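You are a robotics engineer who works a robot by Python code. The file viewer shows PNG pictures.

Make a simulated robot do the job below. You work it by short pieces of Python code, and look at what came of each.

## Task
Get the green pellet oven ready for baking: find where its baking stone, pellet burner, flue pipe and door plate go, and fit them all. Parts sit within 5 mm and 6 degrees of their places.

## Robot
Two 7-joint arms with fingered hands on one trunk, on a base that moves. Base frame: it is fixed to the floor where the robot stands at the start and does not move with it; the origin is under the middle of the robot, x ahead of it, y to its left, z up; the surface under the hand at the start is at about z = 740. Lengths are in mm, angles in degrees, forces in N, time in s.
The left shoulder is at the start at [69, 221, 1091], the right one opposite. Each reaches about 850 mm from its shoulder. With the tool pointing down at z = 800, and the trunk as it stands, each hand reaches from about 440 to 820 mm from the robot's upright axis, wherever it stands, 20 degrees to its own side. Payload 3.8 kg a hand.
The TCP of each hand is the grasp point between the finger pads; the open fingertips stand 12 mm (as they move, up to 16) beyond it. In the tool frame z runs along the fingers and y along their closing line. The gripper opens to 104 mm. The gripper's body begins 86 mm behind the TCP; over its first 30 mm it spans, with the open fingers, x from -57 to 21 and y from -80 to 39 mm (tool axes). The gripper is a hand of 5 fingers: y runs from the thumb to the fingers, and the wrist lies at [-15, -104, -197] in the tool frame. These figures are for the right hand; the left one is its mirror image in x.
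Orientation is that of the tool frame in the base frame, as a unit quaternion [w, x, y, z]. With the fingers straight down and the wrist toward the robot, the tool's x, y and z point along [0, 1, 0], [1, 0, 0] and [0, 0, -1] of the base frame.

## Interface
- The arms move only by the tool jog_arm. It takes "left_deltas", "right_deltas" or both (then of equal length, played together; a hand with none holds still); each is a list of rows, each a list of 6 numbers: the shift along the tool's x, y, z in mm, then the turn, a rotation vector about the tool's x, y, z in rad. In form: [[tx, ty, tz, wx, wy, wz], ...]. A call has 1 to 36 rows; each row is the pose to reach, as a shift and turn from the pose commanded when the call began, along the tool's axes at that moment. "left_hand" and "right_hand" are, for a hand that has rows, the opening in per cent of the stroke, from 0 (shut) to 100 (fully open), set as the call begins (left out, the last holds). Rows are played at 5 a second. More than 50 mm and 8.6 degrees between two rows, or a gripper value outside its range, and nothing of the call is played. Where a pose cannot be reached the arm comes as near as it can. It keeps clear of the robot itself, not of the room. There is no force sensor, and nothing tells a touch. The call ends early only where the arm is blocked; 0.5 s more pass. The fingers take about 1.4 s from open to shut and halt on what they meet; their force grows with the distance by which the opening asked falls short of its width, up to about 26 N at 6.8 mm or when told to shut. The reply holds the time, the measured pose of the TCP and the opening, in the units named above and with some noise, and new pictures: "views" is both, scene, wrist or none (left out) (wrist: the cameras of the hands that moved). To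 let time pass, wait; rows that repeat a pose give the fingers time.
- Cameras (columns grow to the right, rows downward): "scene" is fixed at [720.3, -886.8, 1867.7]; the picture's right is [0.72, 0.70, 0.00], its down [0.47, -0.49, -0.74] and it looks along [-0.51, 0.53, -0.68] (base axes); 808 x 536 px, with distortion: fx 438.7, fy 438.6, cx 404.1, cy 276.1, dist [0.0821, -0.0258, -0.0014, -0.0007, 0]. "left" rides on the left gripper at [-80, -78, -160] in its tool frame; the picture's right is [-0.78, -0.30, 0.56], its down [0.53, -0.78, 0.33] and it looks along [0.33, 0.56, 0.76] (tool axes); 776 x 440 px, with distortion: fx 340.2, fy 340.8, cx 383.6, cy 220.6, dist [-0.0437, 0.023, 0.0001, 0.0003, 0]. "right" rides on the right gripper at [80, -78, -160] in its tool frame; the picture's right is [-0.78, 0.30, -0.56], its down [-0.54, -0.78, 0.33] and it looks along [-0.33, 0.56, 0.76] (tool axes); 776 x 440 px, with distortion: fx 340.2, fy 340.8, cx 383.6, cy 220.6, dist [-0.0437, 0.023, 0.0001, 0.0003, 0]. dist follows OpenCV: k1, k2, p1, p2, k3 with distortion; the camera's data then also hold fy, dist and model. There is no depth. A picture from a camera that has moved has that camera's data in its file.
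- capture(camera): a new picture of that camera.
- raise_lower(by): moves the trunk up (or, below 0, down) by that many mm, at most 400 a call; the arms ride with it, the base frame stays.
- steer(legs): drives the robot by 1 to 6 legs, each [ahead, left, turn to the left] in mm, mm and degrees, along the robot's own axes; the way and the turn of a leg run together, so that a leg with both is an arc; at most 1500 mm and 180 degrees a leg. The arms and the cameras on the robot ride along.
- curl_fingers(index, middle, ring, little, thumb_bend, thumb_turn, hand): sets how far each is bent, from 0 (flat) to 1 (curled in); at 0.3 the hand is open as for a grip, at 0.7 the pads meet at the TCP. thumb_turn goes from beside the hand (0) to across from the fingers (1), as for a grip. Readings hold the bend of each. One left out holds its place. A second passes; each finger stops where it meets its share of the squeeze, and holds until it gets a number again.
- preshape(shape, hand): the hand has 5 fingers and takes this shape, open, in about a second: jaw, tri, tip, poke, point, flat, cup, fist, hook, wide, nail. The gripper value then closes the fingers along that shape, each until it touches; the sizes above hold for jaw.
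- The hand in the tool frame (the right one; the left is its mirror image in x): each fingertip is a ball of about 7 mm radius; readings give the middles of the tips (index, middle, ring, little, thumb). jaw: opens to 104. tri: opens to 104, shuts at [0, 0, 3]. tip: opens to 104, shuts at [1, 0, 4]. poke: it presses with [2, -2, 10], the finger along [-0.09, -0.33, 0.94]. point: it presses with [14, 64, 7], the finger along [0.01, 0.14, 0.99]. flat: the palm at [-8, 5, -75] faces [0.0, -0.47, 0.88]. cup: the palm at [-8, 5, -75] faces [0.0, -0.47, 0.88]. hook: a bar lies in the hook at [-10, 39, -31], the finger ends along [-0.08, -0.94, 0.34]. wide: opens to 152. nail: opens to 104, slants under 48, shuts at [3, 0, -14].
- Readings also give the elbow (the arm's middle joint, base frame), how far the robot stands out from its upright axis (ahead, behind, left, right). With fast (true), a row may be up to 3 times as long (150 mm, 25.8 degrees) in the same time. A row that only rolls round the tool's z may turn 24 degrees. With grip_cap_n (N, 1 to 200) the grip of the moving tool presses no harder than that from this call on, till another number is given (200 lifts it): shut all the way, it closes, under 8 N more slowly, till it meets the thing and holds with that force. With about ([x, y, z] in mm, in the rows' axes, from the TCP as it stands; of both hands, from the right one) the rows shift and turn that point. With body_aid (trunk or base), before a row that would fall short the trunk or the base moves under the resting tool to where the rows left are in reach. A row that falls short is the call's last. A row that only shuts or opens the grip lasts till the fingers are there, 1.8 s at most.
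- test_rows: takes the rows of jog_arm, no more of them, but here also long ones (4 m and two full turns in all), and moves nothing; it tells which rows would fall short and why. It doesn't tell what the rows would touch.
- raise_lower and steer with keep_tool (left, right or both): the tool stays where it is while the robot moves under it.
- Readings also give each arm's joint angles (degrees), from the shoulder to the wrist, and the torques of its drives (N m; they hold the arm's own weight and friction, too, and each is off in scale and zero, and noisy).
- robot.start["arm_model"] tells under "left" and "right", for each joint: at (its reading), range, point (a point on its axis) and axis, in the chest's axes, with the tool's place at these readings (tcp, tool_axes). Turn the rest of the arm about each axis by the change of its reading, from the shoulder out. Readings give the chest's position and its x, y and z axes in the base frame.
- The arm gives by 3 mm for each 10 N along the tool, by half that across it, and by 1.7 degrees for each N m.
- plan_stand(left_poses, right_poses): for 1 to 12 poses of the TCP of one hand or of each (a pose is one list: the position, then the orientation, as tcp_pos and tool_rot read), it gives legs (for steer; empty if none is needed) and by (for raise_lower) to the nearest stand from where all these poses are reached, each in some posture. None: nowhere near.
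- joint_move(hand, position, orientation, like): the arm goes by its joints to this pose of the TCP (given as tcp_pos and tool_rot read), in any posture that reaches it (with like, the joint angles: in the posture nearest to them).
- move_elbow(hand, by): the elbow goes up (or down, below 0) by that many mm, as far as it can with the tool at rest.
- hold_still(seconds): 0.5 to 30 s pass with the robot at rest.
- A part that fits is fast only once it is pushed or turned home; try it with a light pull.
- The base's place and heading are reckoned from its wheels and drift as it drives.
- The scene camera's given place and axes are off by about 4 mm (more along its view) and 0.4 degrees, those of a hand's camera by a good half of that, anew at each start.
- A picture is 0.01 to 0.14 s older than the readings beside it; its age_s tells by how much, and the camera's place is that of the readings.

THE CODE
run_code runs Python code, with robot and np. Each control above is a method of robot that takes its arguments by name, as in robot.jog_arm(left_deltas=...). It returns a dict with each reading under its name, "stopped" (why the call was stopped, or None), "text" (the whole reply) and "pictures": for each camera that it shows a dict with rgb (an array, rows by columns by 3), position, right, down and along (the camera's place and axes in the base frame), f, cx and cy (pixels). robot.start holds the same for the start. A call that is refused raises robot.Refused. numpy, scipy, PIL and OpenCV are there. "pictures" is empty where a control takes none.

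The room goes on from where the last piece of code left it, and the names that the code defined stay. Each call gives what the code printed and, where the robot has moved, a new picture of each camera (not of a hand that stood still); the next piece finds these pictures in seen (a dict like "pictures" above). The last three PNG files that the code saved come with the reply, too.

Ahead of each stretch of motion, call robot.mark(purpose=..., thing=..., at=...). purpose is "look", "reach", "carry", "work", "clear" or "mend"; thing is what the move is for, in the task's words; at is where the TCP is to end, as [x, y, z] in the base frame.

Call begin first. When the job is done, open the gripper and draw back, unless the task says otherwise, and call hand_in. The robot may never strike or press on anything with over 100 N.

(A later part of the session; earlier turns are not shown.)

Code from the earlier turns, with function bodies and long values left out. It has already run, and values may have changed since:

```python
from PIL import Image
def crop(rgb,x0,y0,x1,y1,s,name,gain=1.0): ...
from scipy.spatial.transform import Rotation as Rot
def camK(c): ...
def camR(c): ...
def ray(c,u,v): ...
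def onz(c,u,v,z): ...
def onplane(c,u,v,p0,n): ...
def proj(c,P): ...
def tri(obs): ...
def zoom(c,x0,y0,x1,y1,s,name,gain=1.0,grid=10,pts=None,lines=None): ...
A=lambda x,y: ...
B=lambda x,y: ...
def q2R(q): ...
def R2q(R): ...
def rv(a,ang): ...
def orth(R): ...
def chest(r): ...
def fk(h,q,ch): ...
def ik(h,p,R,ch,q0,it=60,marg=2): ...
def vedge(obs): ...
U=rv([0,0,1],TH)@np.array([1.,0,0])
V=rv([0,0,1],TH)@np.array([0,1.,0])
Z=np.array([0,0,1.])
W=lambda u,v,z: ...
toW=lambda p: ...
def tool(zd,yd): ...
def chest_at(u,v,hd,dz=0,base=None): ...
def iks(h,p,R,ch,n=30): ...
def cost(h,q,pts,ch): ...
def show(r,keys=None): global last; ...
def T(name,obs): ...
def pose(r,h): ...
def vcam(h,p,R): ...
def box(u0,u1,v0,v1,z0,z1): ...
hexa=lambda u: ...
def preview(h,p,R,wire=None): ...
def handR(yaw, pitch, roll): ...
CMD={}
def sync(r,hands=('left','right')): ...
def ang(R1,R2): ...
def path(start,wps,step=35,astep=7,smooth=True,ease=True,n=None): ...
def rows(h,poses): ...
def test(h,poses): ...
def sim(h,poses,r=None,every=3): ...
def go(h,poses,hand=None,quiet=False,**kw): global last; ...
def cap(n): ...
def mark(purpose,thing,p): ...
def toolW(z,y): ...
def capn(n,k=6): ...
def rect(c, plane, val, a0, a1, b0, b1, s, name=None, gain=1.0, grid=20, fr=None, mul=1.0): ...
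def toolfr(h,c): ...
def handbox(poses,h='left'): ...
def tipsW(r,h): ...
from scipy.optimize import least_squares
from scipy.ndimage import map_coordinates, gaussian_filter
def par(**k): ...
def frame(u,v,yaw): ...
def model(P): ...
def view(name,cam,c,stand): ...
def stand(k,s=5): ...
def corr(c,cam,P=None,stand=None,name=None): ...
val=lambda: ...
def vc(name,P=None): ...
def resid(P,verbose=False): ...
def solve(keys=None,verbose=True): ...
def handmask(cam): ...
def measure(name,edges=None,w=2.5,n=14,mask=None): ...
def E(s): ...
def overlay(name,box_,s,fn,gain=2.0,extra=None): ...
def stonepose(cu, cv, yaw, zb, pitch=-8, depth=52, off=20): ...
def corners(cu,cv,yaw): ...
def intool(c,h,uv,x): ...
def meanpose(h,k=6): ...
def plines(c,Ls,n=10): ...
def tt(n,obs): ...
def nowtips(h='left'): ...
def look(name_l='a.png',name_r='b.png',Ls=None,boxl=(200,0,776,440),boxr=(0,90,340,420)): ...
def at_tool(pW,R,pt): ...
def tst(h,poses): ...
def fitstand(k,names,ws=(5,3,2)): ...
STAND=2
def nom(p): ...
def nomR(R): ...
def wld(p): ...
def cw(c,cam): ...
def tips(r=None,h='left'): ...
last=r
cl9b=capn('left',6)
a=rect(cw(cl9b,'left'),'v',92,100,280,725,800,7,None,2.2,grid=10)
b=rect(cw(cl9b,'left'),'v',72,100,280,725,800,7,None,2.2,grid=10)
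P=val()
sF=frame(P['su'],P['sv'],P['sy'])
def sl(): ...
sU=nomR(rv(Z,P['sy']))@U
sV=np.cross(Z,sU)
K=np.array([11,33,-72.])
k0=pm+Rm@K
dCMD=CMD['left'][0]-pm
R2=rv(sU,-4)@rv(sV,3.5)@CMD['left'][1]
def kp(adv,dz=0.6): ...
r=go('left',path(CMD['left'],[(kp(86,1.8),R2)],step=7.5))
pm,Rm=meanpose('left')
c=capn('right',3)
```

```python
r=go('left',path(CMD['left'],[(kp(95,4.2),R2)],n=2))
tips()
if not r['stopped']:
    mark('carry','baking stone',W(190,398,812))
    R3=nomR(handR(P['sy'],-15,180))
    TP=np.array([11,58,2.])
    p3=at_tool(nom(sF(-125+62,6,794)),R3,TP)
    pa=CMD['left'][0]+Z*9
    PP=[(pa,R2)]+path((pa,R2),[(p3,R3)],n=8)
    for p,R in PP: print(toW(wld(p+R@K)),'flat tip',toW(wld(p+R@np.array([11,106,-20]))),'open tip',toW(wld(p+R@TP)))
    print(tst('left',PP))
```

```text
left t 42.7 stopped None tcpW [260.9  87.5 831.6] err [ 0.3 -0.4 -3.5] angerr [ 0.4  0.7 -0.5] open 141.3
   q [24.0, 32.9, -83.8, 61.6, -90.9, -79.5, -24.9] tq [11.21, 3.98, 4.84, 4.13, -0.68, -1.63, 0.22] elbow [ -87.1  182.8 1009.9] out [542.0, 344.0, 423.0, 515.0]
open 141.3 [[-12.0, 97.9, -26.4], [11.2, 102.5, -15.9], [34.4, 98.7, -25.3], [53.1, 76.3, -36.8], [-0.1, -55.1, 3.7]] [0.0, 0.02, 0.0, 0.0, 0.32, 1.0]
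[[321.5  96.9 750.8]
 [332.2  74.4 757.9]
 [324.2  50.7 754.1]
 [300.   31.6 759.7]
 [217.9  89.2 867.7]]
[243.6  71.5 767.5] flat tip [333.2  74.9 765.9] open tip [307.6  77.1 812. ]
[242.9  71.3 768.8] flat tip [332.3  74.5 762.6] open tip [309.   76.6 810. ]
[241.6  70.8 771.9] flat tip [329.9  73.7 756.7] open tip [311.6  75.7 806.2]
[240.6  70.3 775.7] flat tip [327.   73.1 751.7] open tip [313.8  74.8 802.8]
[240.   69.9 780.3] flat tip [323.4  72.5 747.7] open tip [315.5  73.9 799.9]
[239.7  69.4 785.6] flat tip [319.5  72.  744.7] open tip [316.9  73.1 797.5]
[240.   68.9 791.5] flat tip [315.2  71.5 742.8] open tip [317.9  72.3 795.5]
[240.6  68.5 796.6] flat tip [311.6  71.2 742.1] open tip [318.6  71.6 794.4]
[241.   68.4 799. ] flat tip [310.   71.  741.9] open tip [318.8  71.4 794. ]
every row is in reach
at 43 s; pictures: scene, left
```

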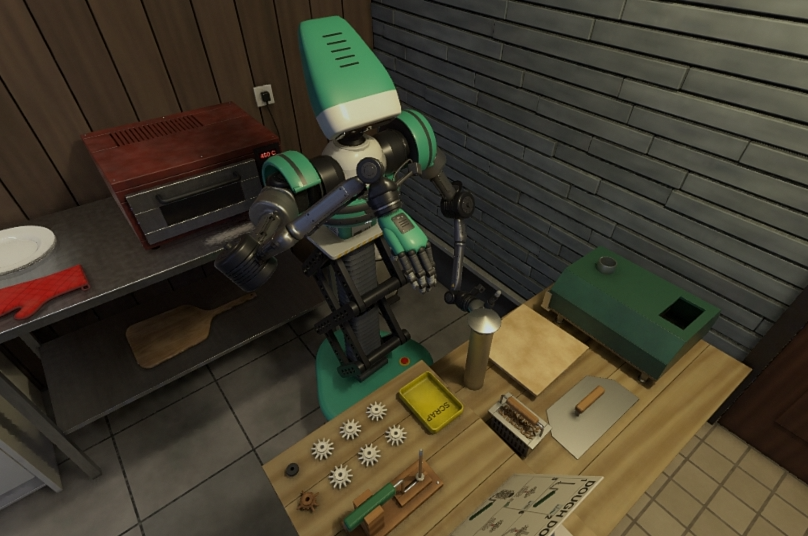

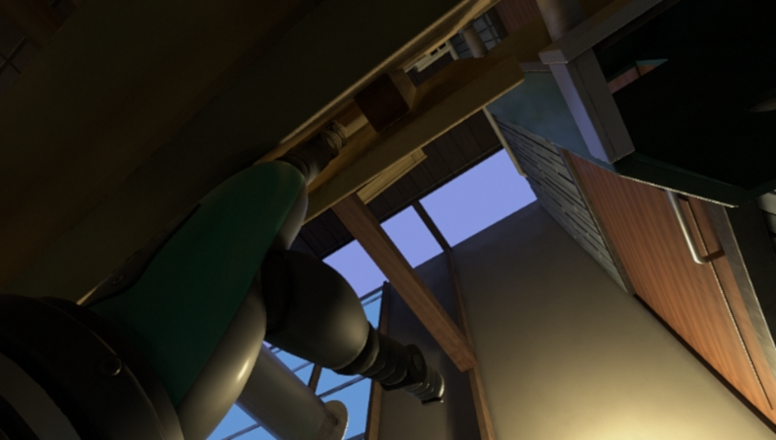

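```python
p3=at_tool(nom(sF(-125+62,6,799)),R3,TP)
PP=[(pa,R2)]+path((pa,R2),[(p3,R3)],n=9)
r=go('left',PP,hand=100); tips()
cl10=capn('left',6); zoom(cl10,150,0,776,440,2.2,'a.png',2.0,lines=plines(cw(cl10,'left'),sl(),20))
cs10=capn('scene',6); zoom(cs10,430,260,620,420,6,'b.png',1.6,lines=plines(cw(cs10,'scene'),sl(),20))
cr10=capn('right',3); zoom(cr10,0,0,330,360,2.5,'c.png',1.5,lines=plines(cw(cr10,'right'),sl(),20))
```

```text
left t 45.2 stopped None tcpW [302.8  81.5 853.5] err [ 0.1  0.5 -1. ] angerr [ 0.6 -0.1 -0.2] open 99.6
   q [30.7, 54.3, -79.1, 102.5, -41.6, -50.8, -69.9] tq [10.96, 4.07, 7.06, 6.24, -1.47, -0.5, 0.2] elbow [ -92.2  267.3 1083.6] out [538.0, 344.0, 513.0, 515.0]
open 99.6 [[-7.7, 75.6, -6.1], [10.7, 69.9, 3.0], [29.9, 76.2, -6.4], [46.6, 65.7, -25.0], [0.2, -58.7, 2.1]] [0.17, 0.23, 0.19, 0.18, 0.33, 0.97]
[[315.1  91.2 779. ]
 [323.1  73.  786.7]
 [316.3  53.6 778. ]
 [296.2  36.2 783.1]
 [288.3  81.  910.7]]
at 45 s; pictures: scene, left, a.png, b.png, c.png
```

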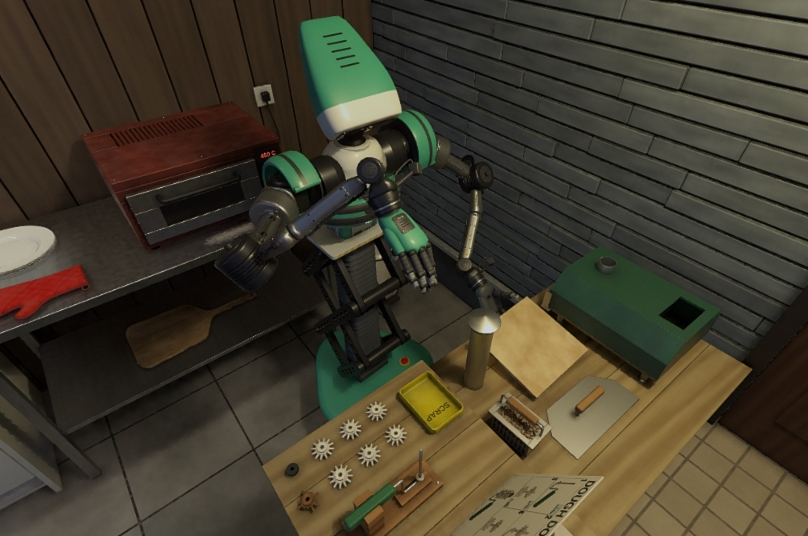

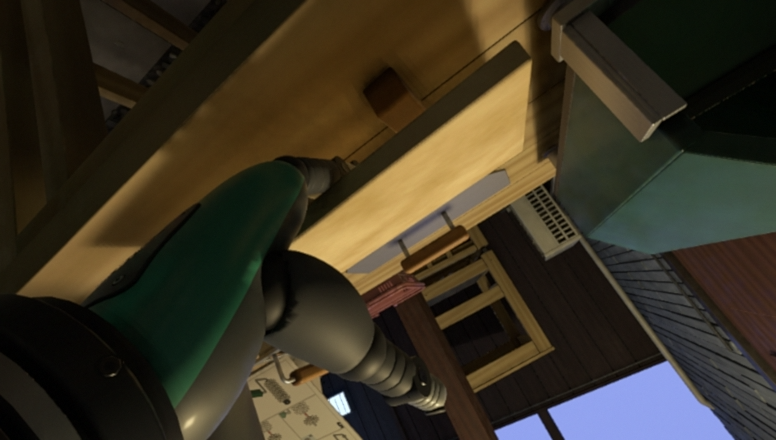

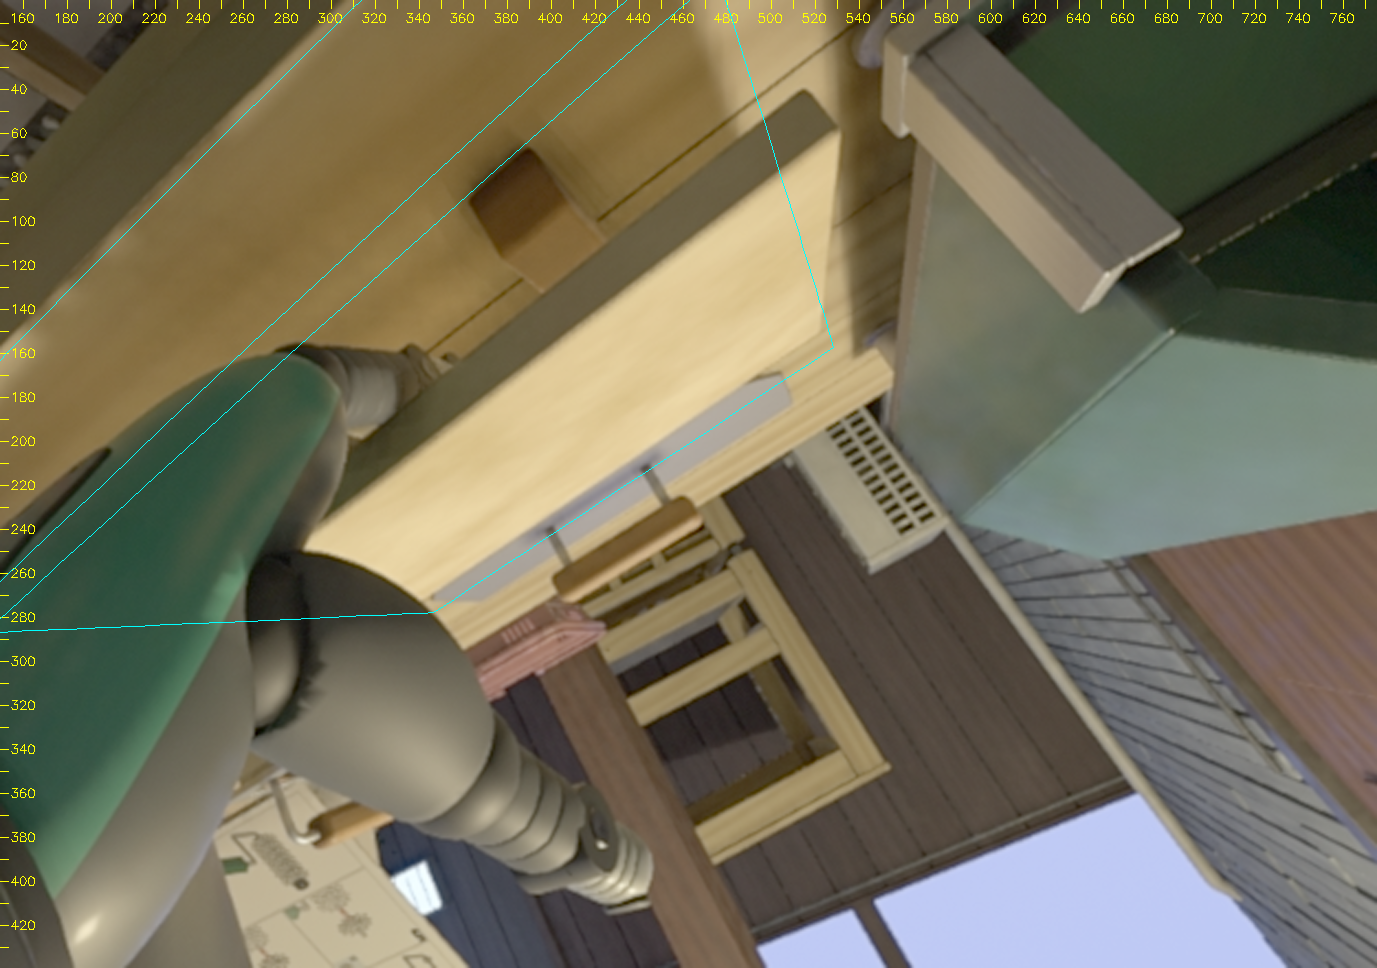

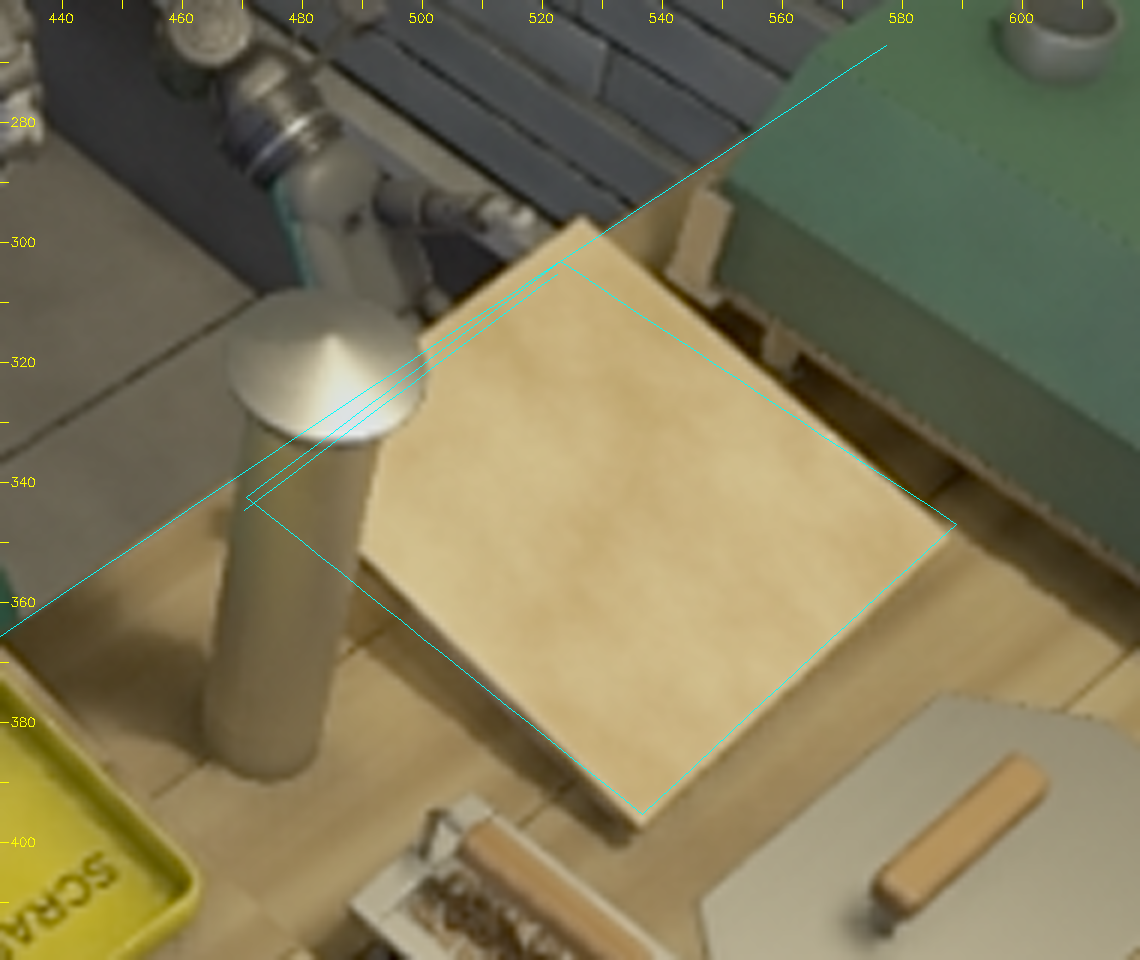

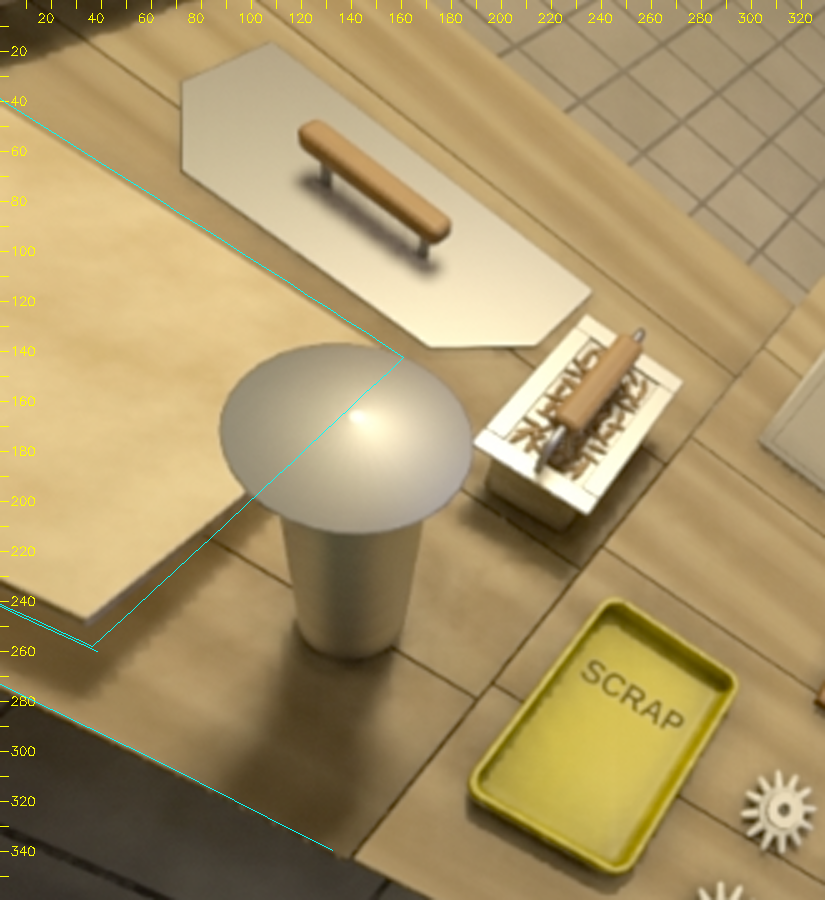

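```python
SA,SB,ST=125.0,131.5,10.5
SP=dict(NL=(-SA,SB,0),NR=(-SA,-SB,0),FL=(SA,SB,0),FR=(SA,-SB,0),NLb=(-SA,SB,-ST),NRb=(-SA,-SB,-ST),FLb=(SA,SB,-ST),FRb=(SA,-SB,-ST))
RW=np.stack([U,V,Z],1)
def objpose(x): return W(*x[:3]),RW@Rot.from_euler('xyz',x[3:],degrees=True).as_matrix()
def edgemeas(c,Xa,Xb,w=2.5,n=14,s0=.05,s1=.95,mask=None,thr=.012):
    im=c.get('_g')
    if im is None: im=c['_g']=gaussian_filter(np.sqrt(np.asarray(c['rgb'],np.float32)/255),(.6,.6,0))
    H,Wd=im.shape[:2]; out=[]; d=(Xb-Xa)/np.linalg.norm(Xb-Xa)
    for s in np.linspace(s0,s1,n):
        X=Xa*(1-s)+Xb*s; q=(X-c['position'])@camR(c)
        if q[2]<20 or np.hypot(q[0],q[1])>1.45*q[2]: continue
        uv,uv2=proj(c,[X,X+d]); t=uv2-uv; t/=np.linalg.norm(t); nn=np.array([-t[1],t[0]])
        if not(5<uv[0]<Wd-5 and 5<uv[1]<H-5) or (mask is not None and mask[int(uv[1]),int(uv[0])]): continue
        o=np.arange(-w-.5,w+.51,.125); pr=0
        for k in (-1.5,-.5,.5,1.5):
            Q=uv+o[:,None]*nn+k*t; pr=pr+np.stack([map_coordinates(im[...,j],[Q[:,1],Q[:,0]],order=1) for j in range(3)],1)/4
        g=np.linalg.norm(pr[8:]-pr[:-8],axis=1); oo=o[4:-4]; i=g.argmax()
        if i==0 or i==len(g)-1 or g[i]<thr: continue
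        sel=(g>.7*g[i])&(np.abs(oo-oo[i])<1.2); off=(oo[sel]*(g[sel]-.7*g[i])).sum()/(g[sel]-.7*g[i]).sum()
        out.append((s,uv+off*nn,nn))
    return out
def fitobj(PT,x0,pts=(),edges=(),ws=(3,2),sig=(30,30,30,10,10,10)):
    x0=np.array(x0,float); x=x0.copy(); meas=[]
    def X_(x,n): p,R=objpose(x); return p+R@np.array(PT[n],float)
    def f(x):
        r=[proj(c,X_(x,n))[0]-(u,v) for c,n,u,v in pts]
        for c,a,b,ms in meas:
            if ms:
                A_,B_=X_(x,a),X_(x,b); uv=proj(c,[A_*(1-m[0])+B_*m[0] for m in ms]); r.append(np.sum((uv-[m[1] for m in ms])*[m[2] for m in ms],1)/.8)
        r=np.concatenate(r) if r else np.zeros(0); return np.r_[np.sign(r)*np.sqrt(2*(np.sqrt(1+r*r)-1)),(x-x0)/np.array(sig)]
    s=least_squares(f,x); x=s.x
    for w in (ws if edges else ()):
        meas=[(e[0],e[1],e[2],edgemeas(e[0],X_(x,e[1]),X_(x,e[2]),w,s0=e[3] if len(e)>3 else .05,s1=e[4] if len(e)>3 else .95,mask=e[0].get('mask'))) for e in edges]
        s=least_squares(f,x); x=s.x
    sd=np.sqrt(np.diag(np.linalg.inv(s.jac.T@s.jac))); print('pose',np.round(x,2).tolist(),'sd',np.round(sd,2).tolist(),'rms',round(float(np.sqrt(np.mean(s.fun**2))),2),'n',len(s.fun)); return x
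def olines(PT,x,Ls): 
    p,R=objpose(x); return [[p+R@np.array(PT[n],float) for n in L.split()] for L in Ls]
SLN=['NL FL FR NR NL','NLb NRb','NL NLb']
def cwm(c,cam):
    d=cw(c,cam)
    if cam!='scene': d['mask']=handmask(cam)
    return d
a,b,c=cwm(cl10,'left'),cwm(cs10,'scene'),cwm(cr10,'right')
xs=fitobj(SP,[382,68,790,0,10,2],[(a,'NL',531,59),(a,'NLb',516,40),(a,'FL',523.5,149),(b,'NL',526.5,295.5),(b,'FL',587.5,349),(b,'FR',536,397),(c,'NR',33,247)],[(a,'NL','NR'),(a,'NLb','NRb'),(a,'NL','FL'),(b,'FL','FR'),(b,'NL','FL')])
def inhand(PT,x,names,h='left'):
    pm,Rm=meanpose(h); pw=wld(pm); Rw=rv(Z,val()[f'st{STAND}_h'])@Rm; p,R=objpose(x)
    for n in names: print(n,Rw.T@(p+R@np.array(PT[n],float)-pw))
    return Rw.T@(p-pw),Rw.T@R
SP['N']=(-SA,0,0);SP['Nb']=(-SA,0,-ST);SP['C']=(0,0,0)
inhand(SP,xs,['N','Nb','C'])
def jz(r,h,pt):
    p,R,pts,axs=fk(h,r[h+'_joint angles'],chest(r)); return np.cross(axs,(p+R@np.array(pt,float))-pts)[:,2]/1000
print(np.round(jz(last,'left',(11,72,-3)),3).tolist(), last['left_joint torques'])
print(np.round(jz(last,'left',(15,-40,-115)),3).tolist())
```

```text
pose [384.95, 67.72, 789.96, 0.2, 11.7, 2.35] sd [0.5, 0.3, 0.69, 0.28, 0.22, 0.17] rms 0.53 n 71
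N [ 16.9  25.6 -46.7]
Nb [ 17.   35.  -51.4]
C [17.1 81.9 64.9]
[0.495, -0.002, 0.402, 0.221, -0.172, -0.084, -0.004] [10.96, 4.07, 7.06, 6.24, -1.47, -0.5, 0.2]
[0.357, -0.003, 0.291, 0.207, -0.07, -0.034, -0.0]
at 45 s; pictures: none, as the robot has not moved
```

```python
R4=nomR(handR(P['sy'],-11,180))
p4=at_tool(nom(sF(-125+61,6,789)),R4,(11,47,3))
r=go('left',path(CMD['left'],[(p4,R4)],n=5),hand=45); tips()
def stonelook(x0,box=(150,0,776,440)):
    a,b,c=cwm(capn('left',6),'left'),cwm(capn('scene',6),'scene'),cwm(capn('right',3),'right')
    L=olines(SP,x0,SLN)
    zoom(a,*box,2.2,'a.png',2.0,lines=plines(a,L,20)); zoom(b,430,240,620,420,5,'b.png',1.6,lines=plines(b,L,20)); zoom(c,0,0,330,360,2.5,'c.png',1.5,lines=plines(c,L,20))
    return a,b,c
a,b,c=stonelook(xs)
```

```text
left t 46.7 stopped None tcpW [307.6  81.  832.3] err [ 0.8 -0.1 -2.3] angerr [-0.2 -0.2 -0.3] open 63.8
   q [31.3, 53.0, -79.4, 99.9, -37.2, -48.0, -71.6] tq [13.14, 4.85, 8.33, 6.06, -1.82, -0.85, -0.11] elbow [ -88.6  265.6 1080.1] out [538.0, 344.0, 509.0, 514.0]
open 63.8 [[-6.6, 53.8, 3.5], [10.9, 55.3, 3.5], [29.2, 59.3, 1.0], [43.0, 58.3, -19.5], [0.0, -30.2, 1.3]] [0.35, 0.33, 0.31, 0.3, 0.58, 0.99]
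[[320.   88.7 780.2]
 [320.8  71.2 778.8]
 [319.8  52.8 774.4]
 [300.   38.3 771.5]
 [301.8  81.7 862.2]]
at 48 s; pictures: scene, left, a.png, b.png, c.png
```

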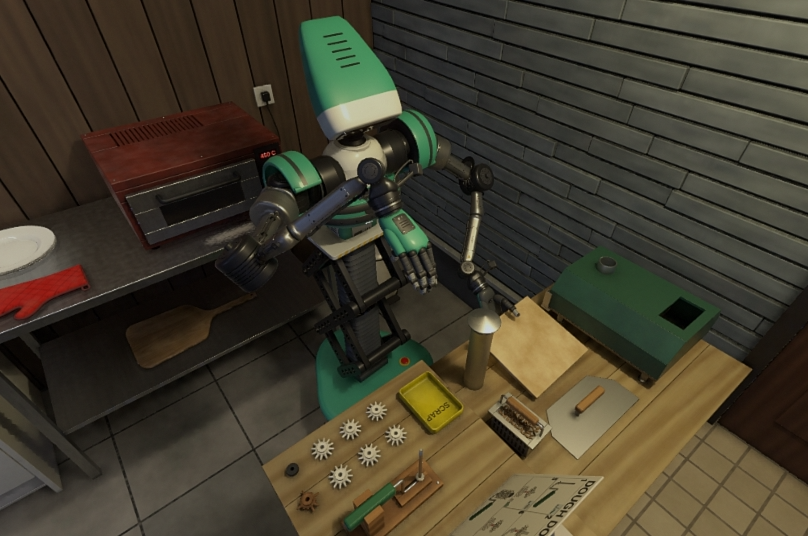

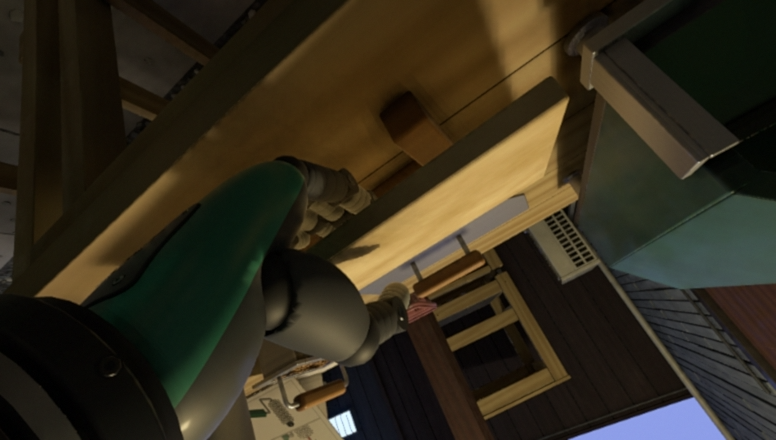

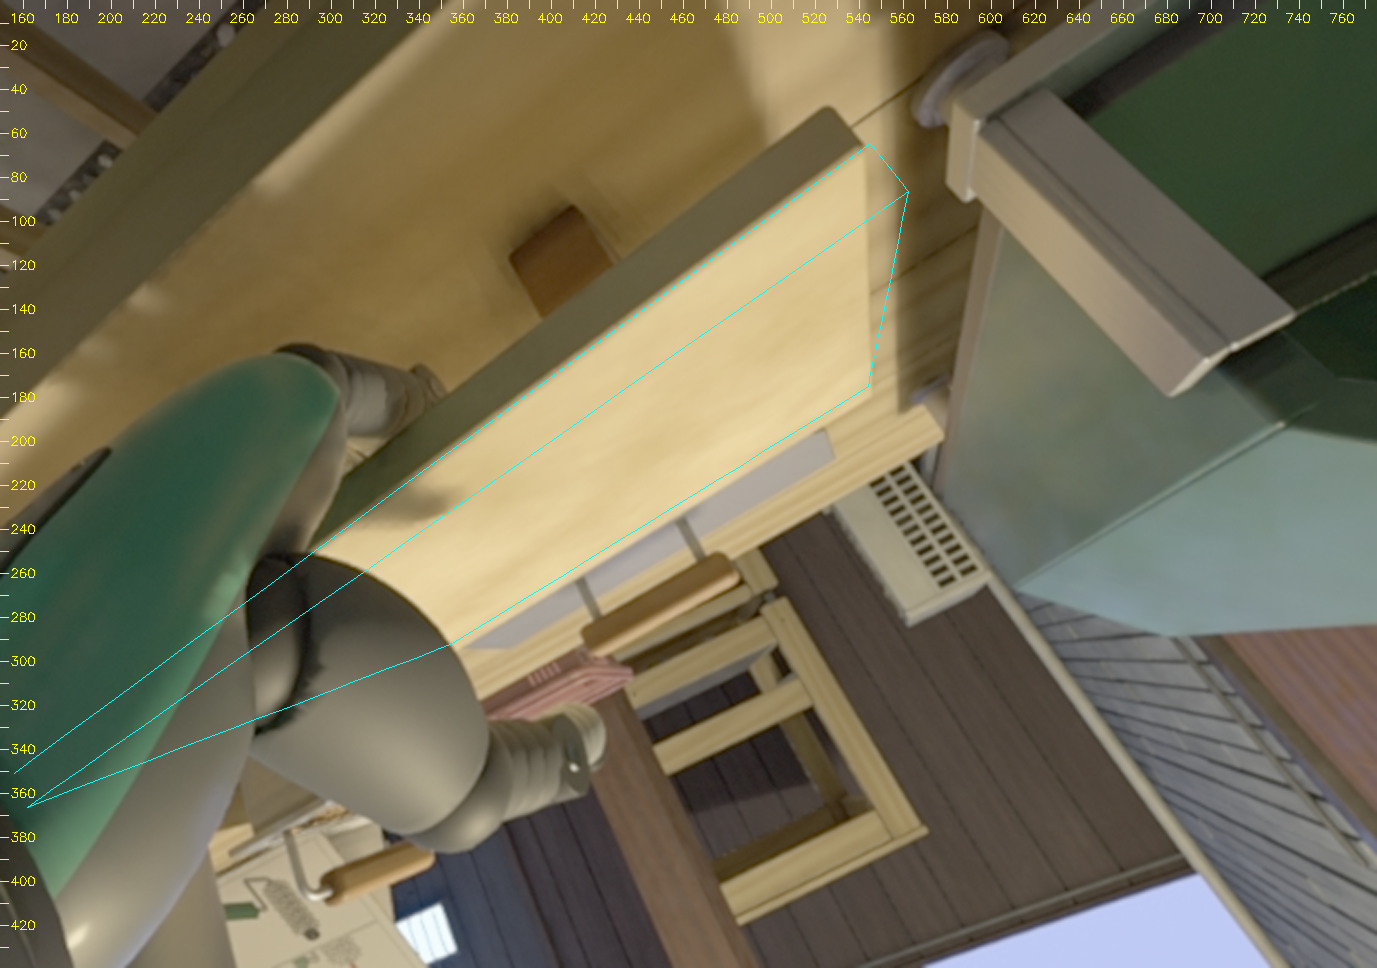

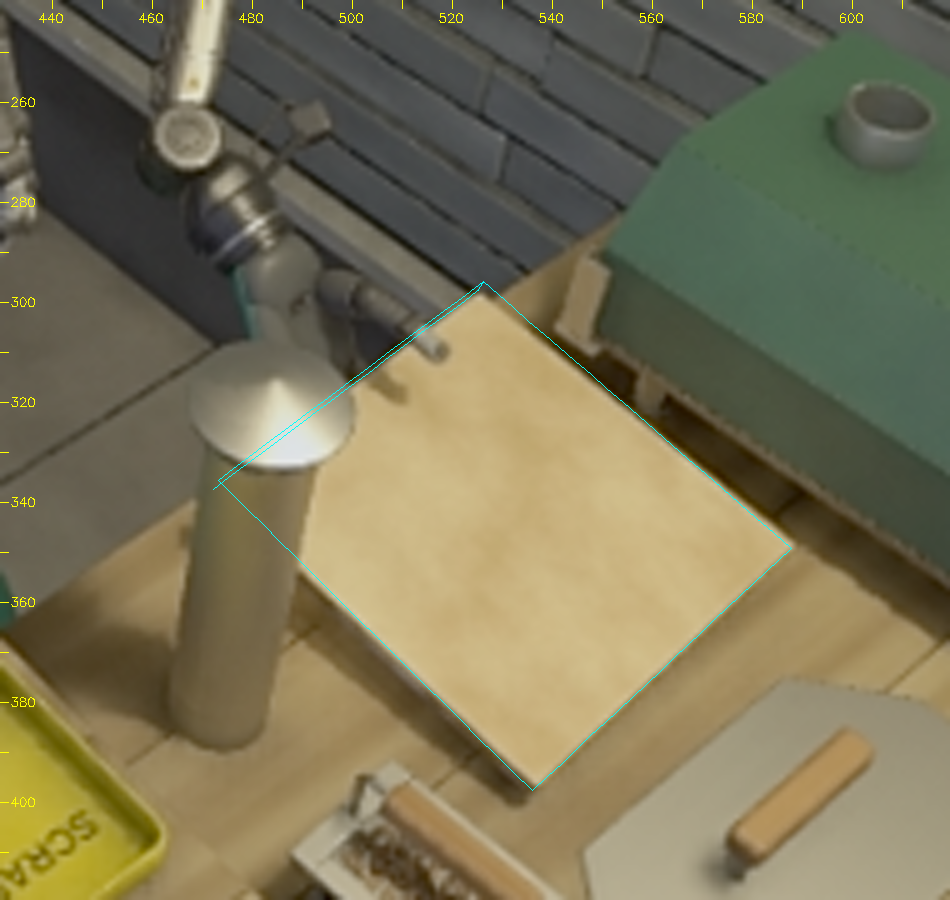

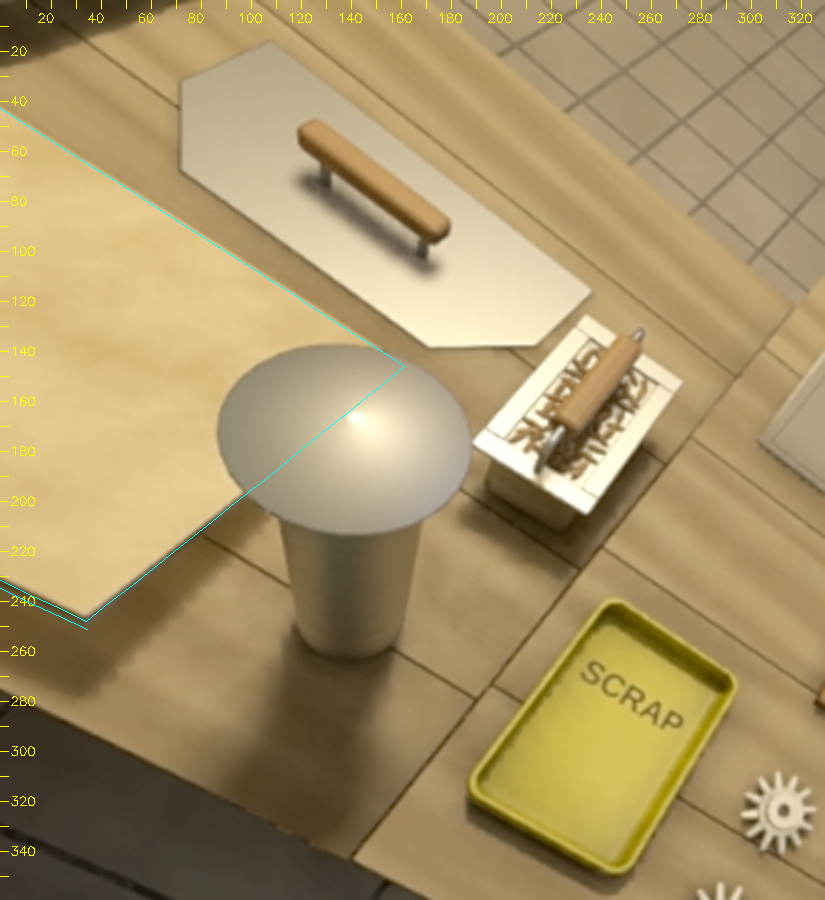

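```python
def tipsnow(h='left'):
    rr=robot.test_rows(**{h+'_deltas':[[0,0,0,0,0,0]]}); T_=np.array(rr[h+' fingertips at the last pose, as now bent (base frame)']); pm,Rm=meanpose(h)
    print('tool',np.round((T_-pm)@Rm).tolist(),'W',np.round([toW(wld(a)) for a in T_]).tolist())
tipsnow()
xs=fitobj(SP,xs,[(a,'NL',543,66),(a,'NLb',526.5,47),(a,'FL',544.5,175),(b,'NL',526,297.7),(b,'FL',588,349),(b,'FR',536,397),(c,'NR',34,246.5)],[(a,'NL','NR'),(a,'NLb','NRb'),(a,'NL','FL'),(b,'FL','FR'),(b,'NL','FL')])
inhand(SP,xs,['N','Nb','C'])
```

```text
tool [[-7.0, 28.0, 3.0], [10.0, 28.0, 4.0], [27.0, 28.0, -1.0], [43.0, 31.0, -13.0], [-0.0, -33.0, 2.0]] W [[315.0, 88.0, 805.0], [316.0, 71.0, 805.0], [313.0, 54.0, 804.0], [302.0, 37.0, 799.0], [303.0, 81.0, 865.0]]
pose [385.27, 67.74, 789.95, -1.86, 9.0, 2.68] sd [0.6, 0.29, 1.58, 0.71, 0.25, 0.16] rms 0.57 n 63
N [ 17.1  13.2 -49.3]
Nb [ 17.4  23.1 -52.9]
C [15.8 56.2 68.1]
at 49 s; pictures: scene
```

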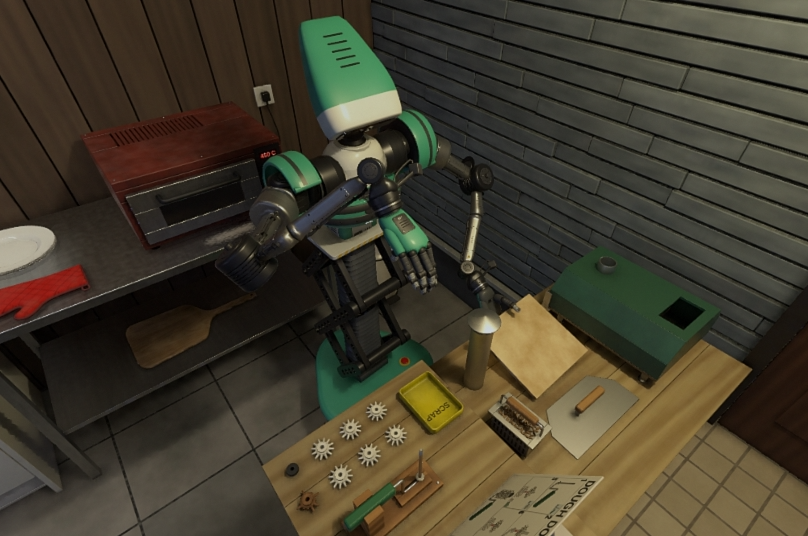

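```python
xs[2]+=16; xs[4]=19.5; xs[3]=0
a,b,c=stonelook(xs); tipsnow()
```

```text
tool [[-7.0, 28.0, 3.0], [10.0, 28.0, 4.0], [27.0, 28.0, -1.0], [43.0, 31.0, -13.0], [-0.0, -33.0, 2.0]] W [[315.0, 88.0, 805.0], [316.0, 71.0, 805.0], [313.0, 54.0, 804.0], [302.0, 37.0, 799.0], [303.0, 81.0, 865.0]]
at 49 s; pictures: scene, a.png, b.png, c.png
```

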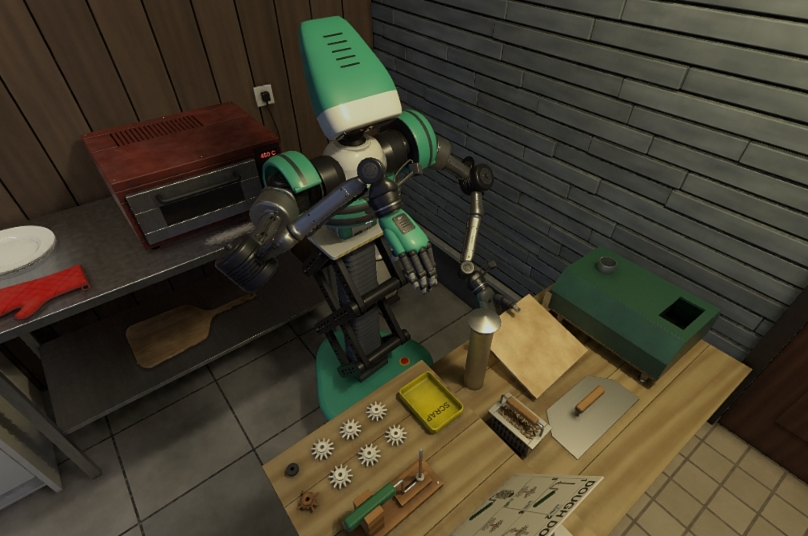

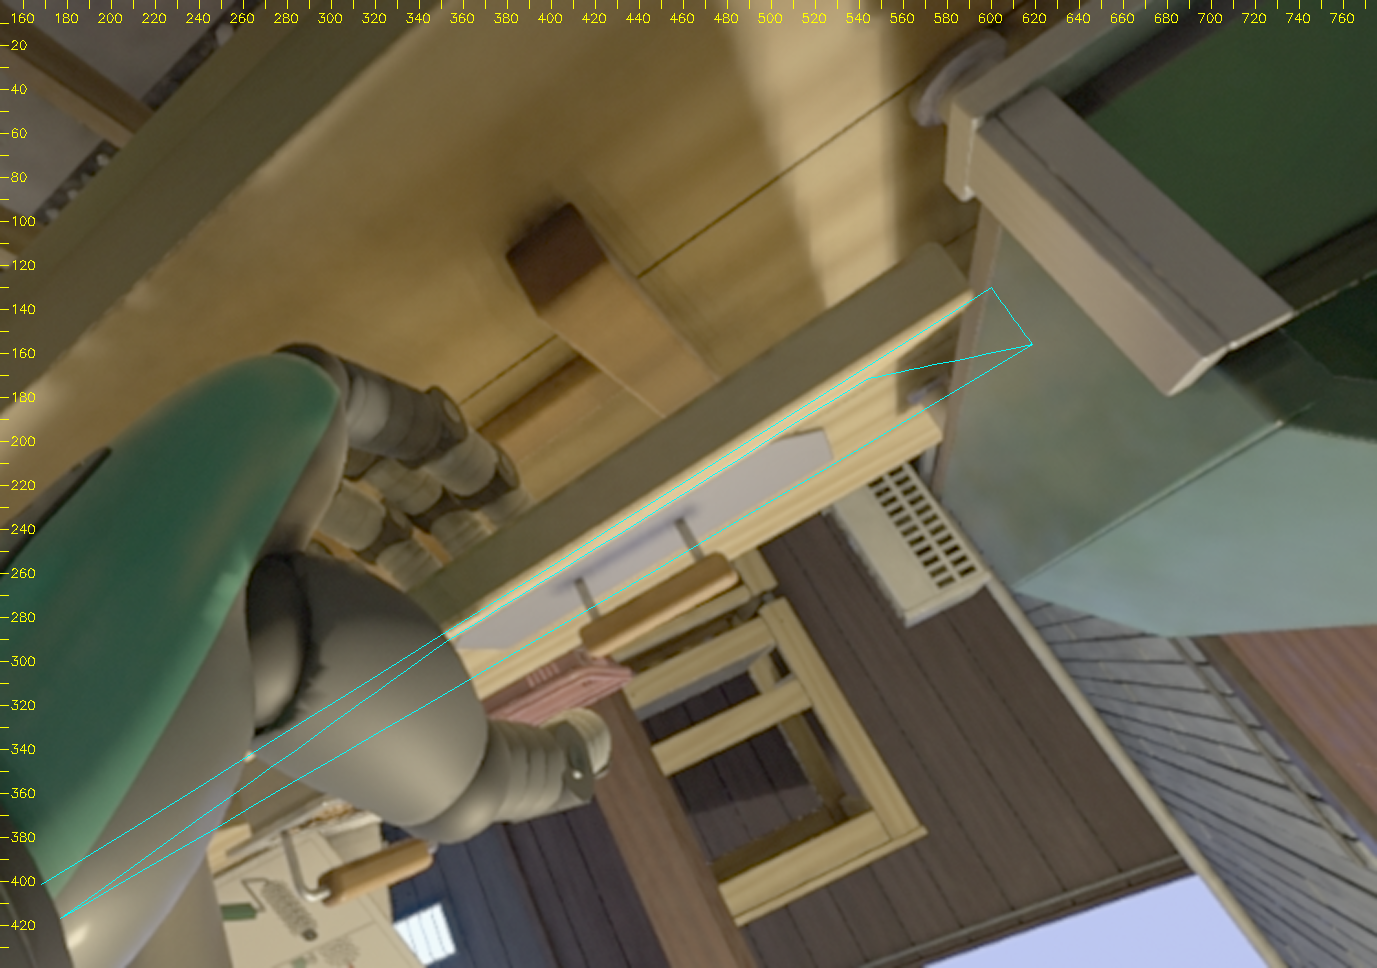

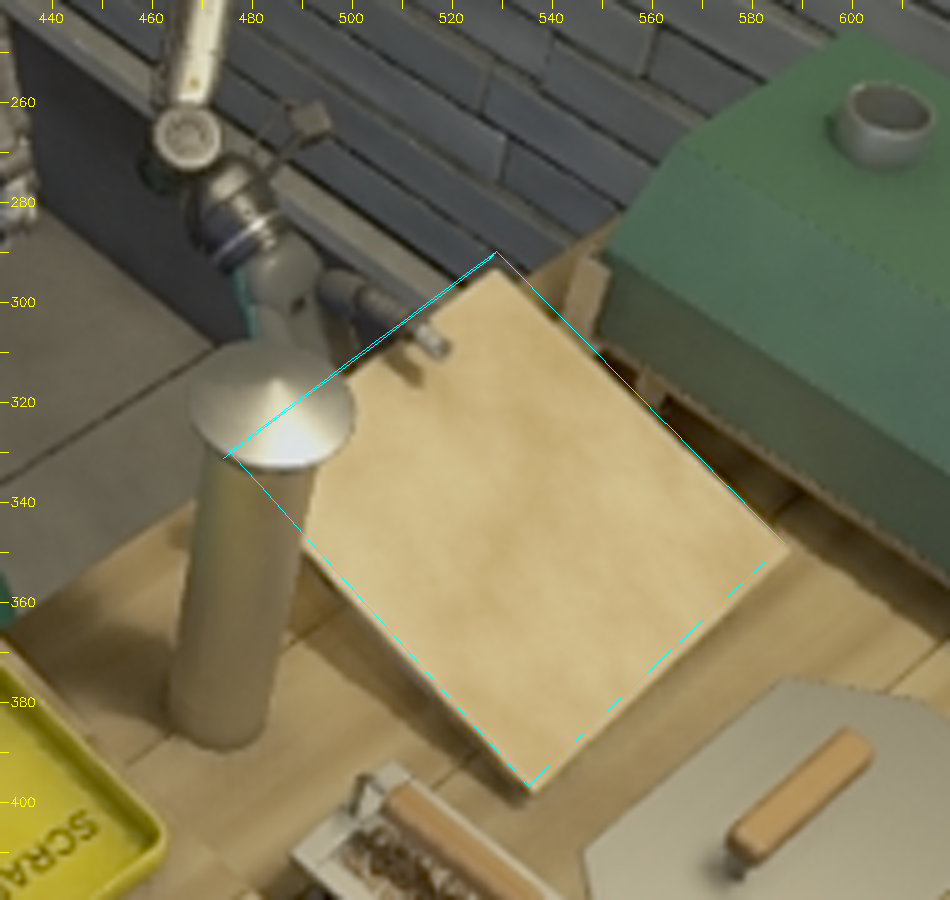

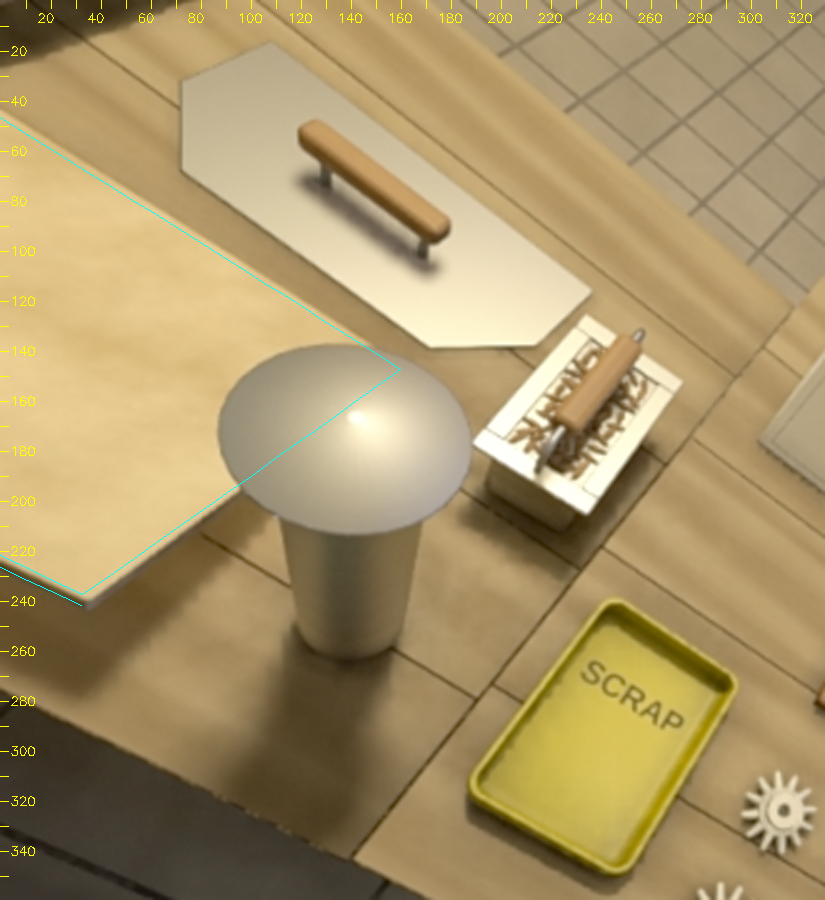

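```python
xs=fitobj(SP,xs,[(a,'NL',592,132),(a,'NLb',575,109),(b,'NL',529,293),(b,'FL',587.5,349.5),(b,'FR',536,398),(c,'NR',35,240)],[(a,'NL','NR'),(a,'NLb','NRb'),(b,'FL','FR'),(b,'NL','FL')])
pS,RS=inhand(SP,xs,['N','Nb','C']); print(np.degrees(np.arctan2(RS[1,0],RS[2,0])))
```

```text
pose [389.24, 66.24, 800.55, 0.13, 15.61, 2.08] sd [0.57, 0.54, 1.09, 0.21, 0.49, 0.31] rms 0.37 n 57
N [ 17.6  -9.7 -37.7]
Nb [ 17.5  -0.3 -42.4]
C [17.5 46.5 74. ]
26.717874380852063
at 49 s; pictures: none, as the robot has not moved
```

```python
r=go('left',[(CMD['left'][0]-Z*4,CMD['left'][1])]*1+[(CMD['left'][0]-Z*8,CMD['left'][1])]*6,hand=0); tips(); tipsnow()
```

```text
left t 50.9 stopped None tcpW [307.2  81.5 824.7] err [ 0.5  0.3 -1.9] angerr [ 0.1  0.2 -0.3] open 37.7
   q [31.1, 52.2, -79.5, 98.5, -37.6, -47.7, -71.4] tq [13.14, 5.06, 8.21, 6.05, -1.78, -0.75, 0.05] elbow [ -84.4  260.9 1077.5] out [538.0, 344.0, 506.0, 515.0]
open 37.7 [[-6.4, 38.4, 4.5], [11.2, 37.9, 4.4], [27.7, 36.3, 0.4], [43.3, 29.8, -11.8], [0.2, -13.1, 2.8]] [0.47, 0.46, 0.48, 0.55, 0.67, 1.0]
[[317.4  89.1 787.8]
 [317.8  71.5 788.3]
 [314.1  54.8 789.1]
 [301.5  38.8 793.1]
 [306.3  82.  838.1]]
tool [[-6.0, 36.0, 4.0], [11.0, 36.0, 4.0], [29.0, 34.0, 0.0], [44.0, 29.0, -12.0], [0.0, -15.0, 3.0]] W [[316.0, 88.0, 790.0], [317.0, 71.0, 790.0], [314.0, 53.0, 791.0], [302.0, 37.0, 794.0], [306.0, 81.0, 840.0]]
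at 51 s; pictures: scene, left
```

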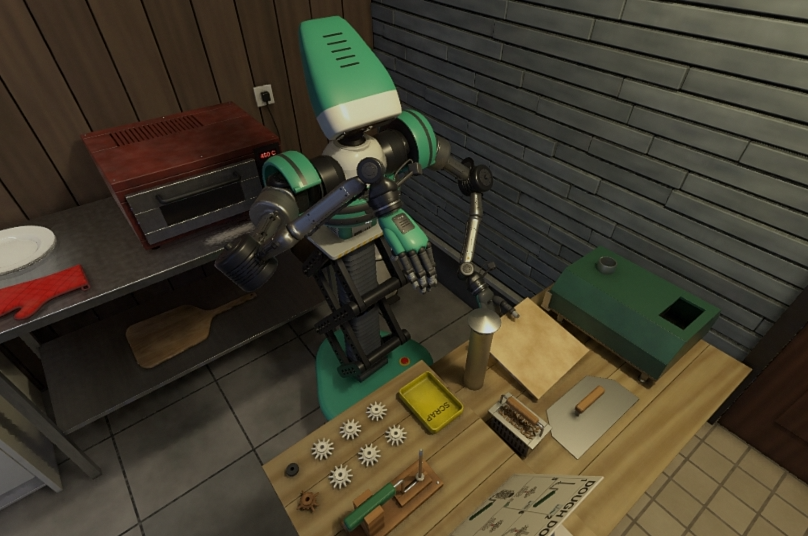

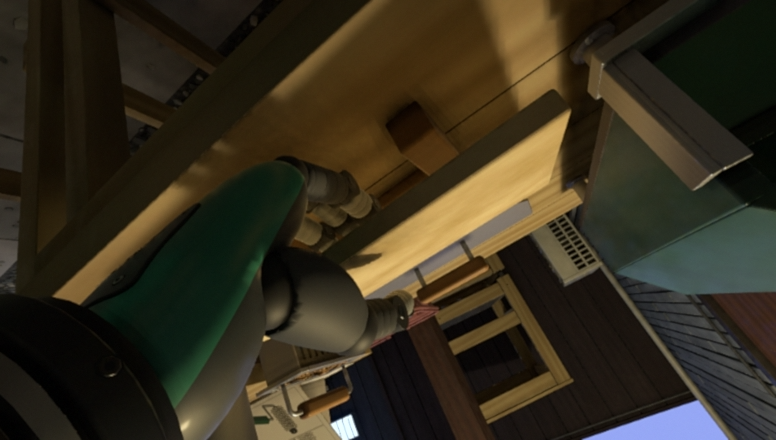

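```python
tipsnow(); a,b,c=stonelook(xs)
```

```text
tool [[-5.0, 34.0, 3.0], [12.0, 36.0, 3.0], [29.0, 35.0, -1.0], [45.0, 34.0, -14.0], [-1.0, 8.0, -5.0]] W [[316.0, 88.0, 791.0], [317.0, 71.0, 790.0], [314.0, 54.0, 790.0], [302.0, 37.0, 788.0], [304.0, 83.0, 815.0]]
at 52 s; pictures: scene, left, a.png, b.png, c.png
```

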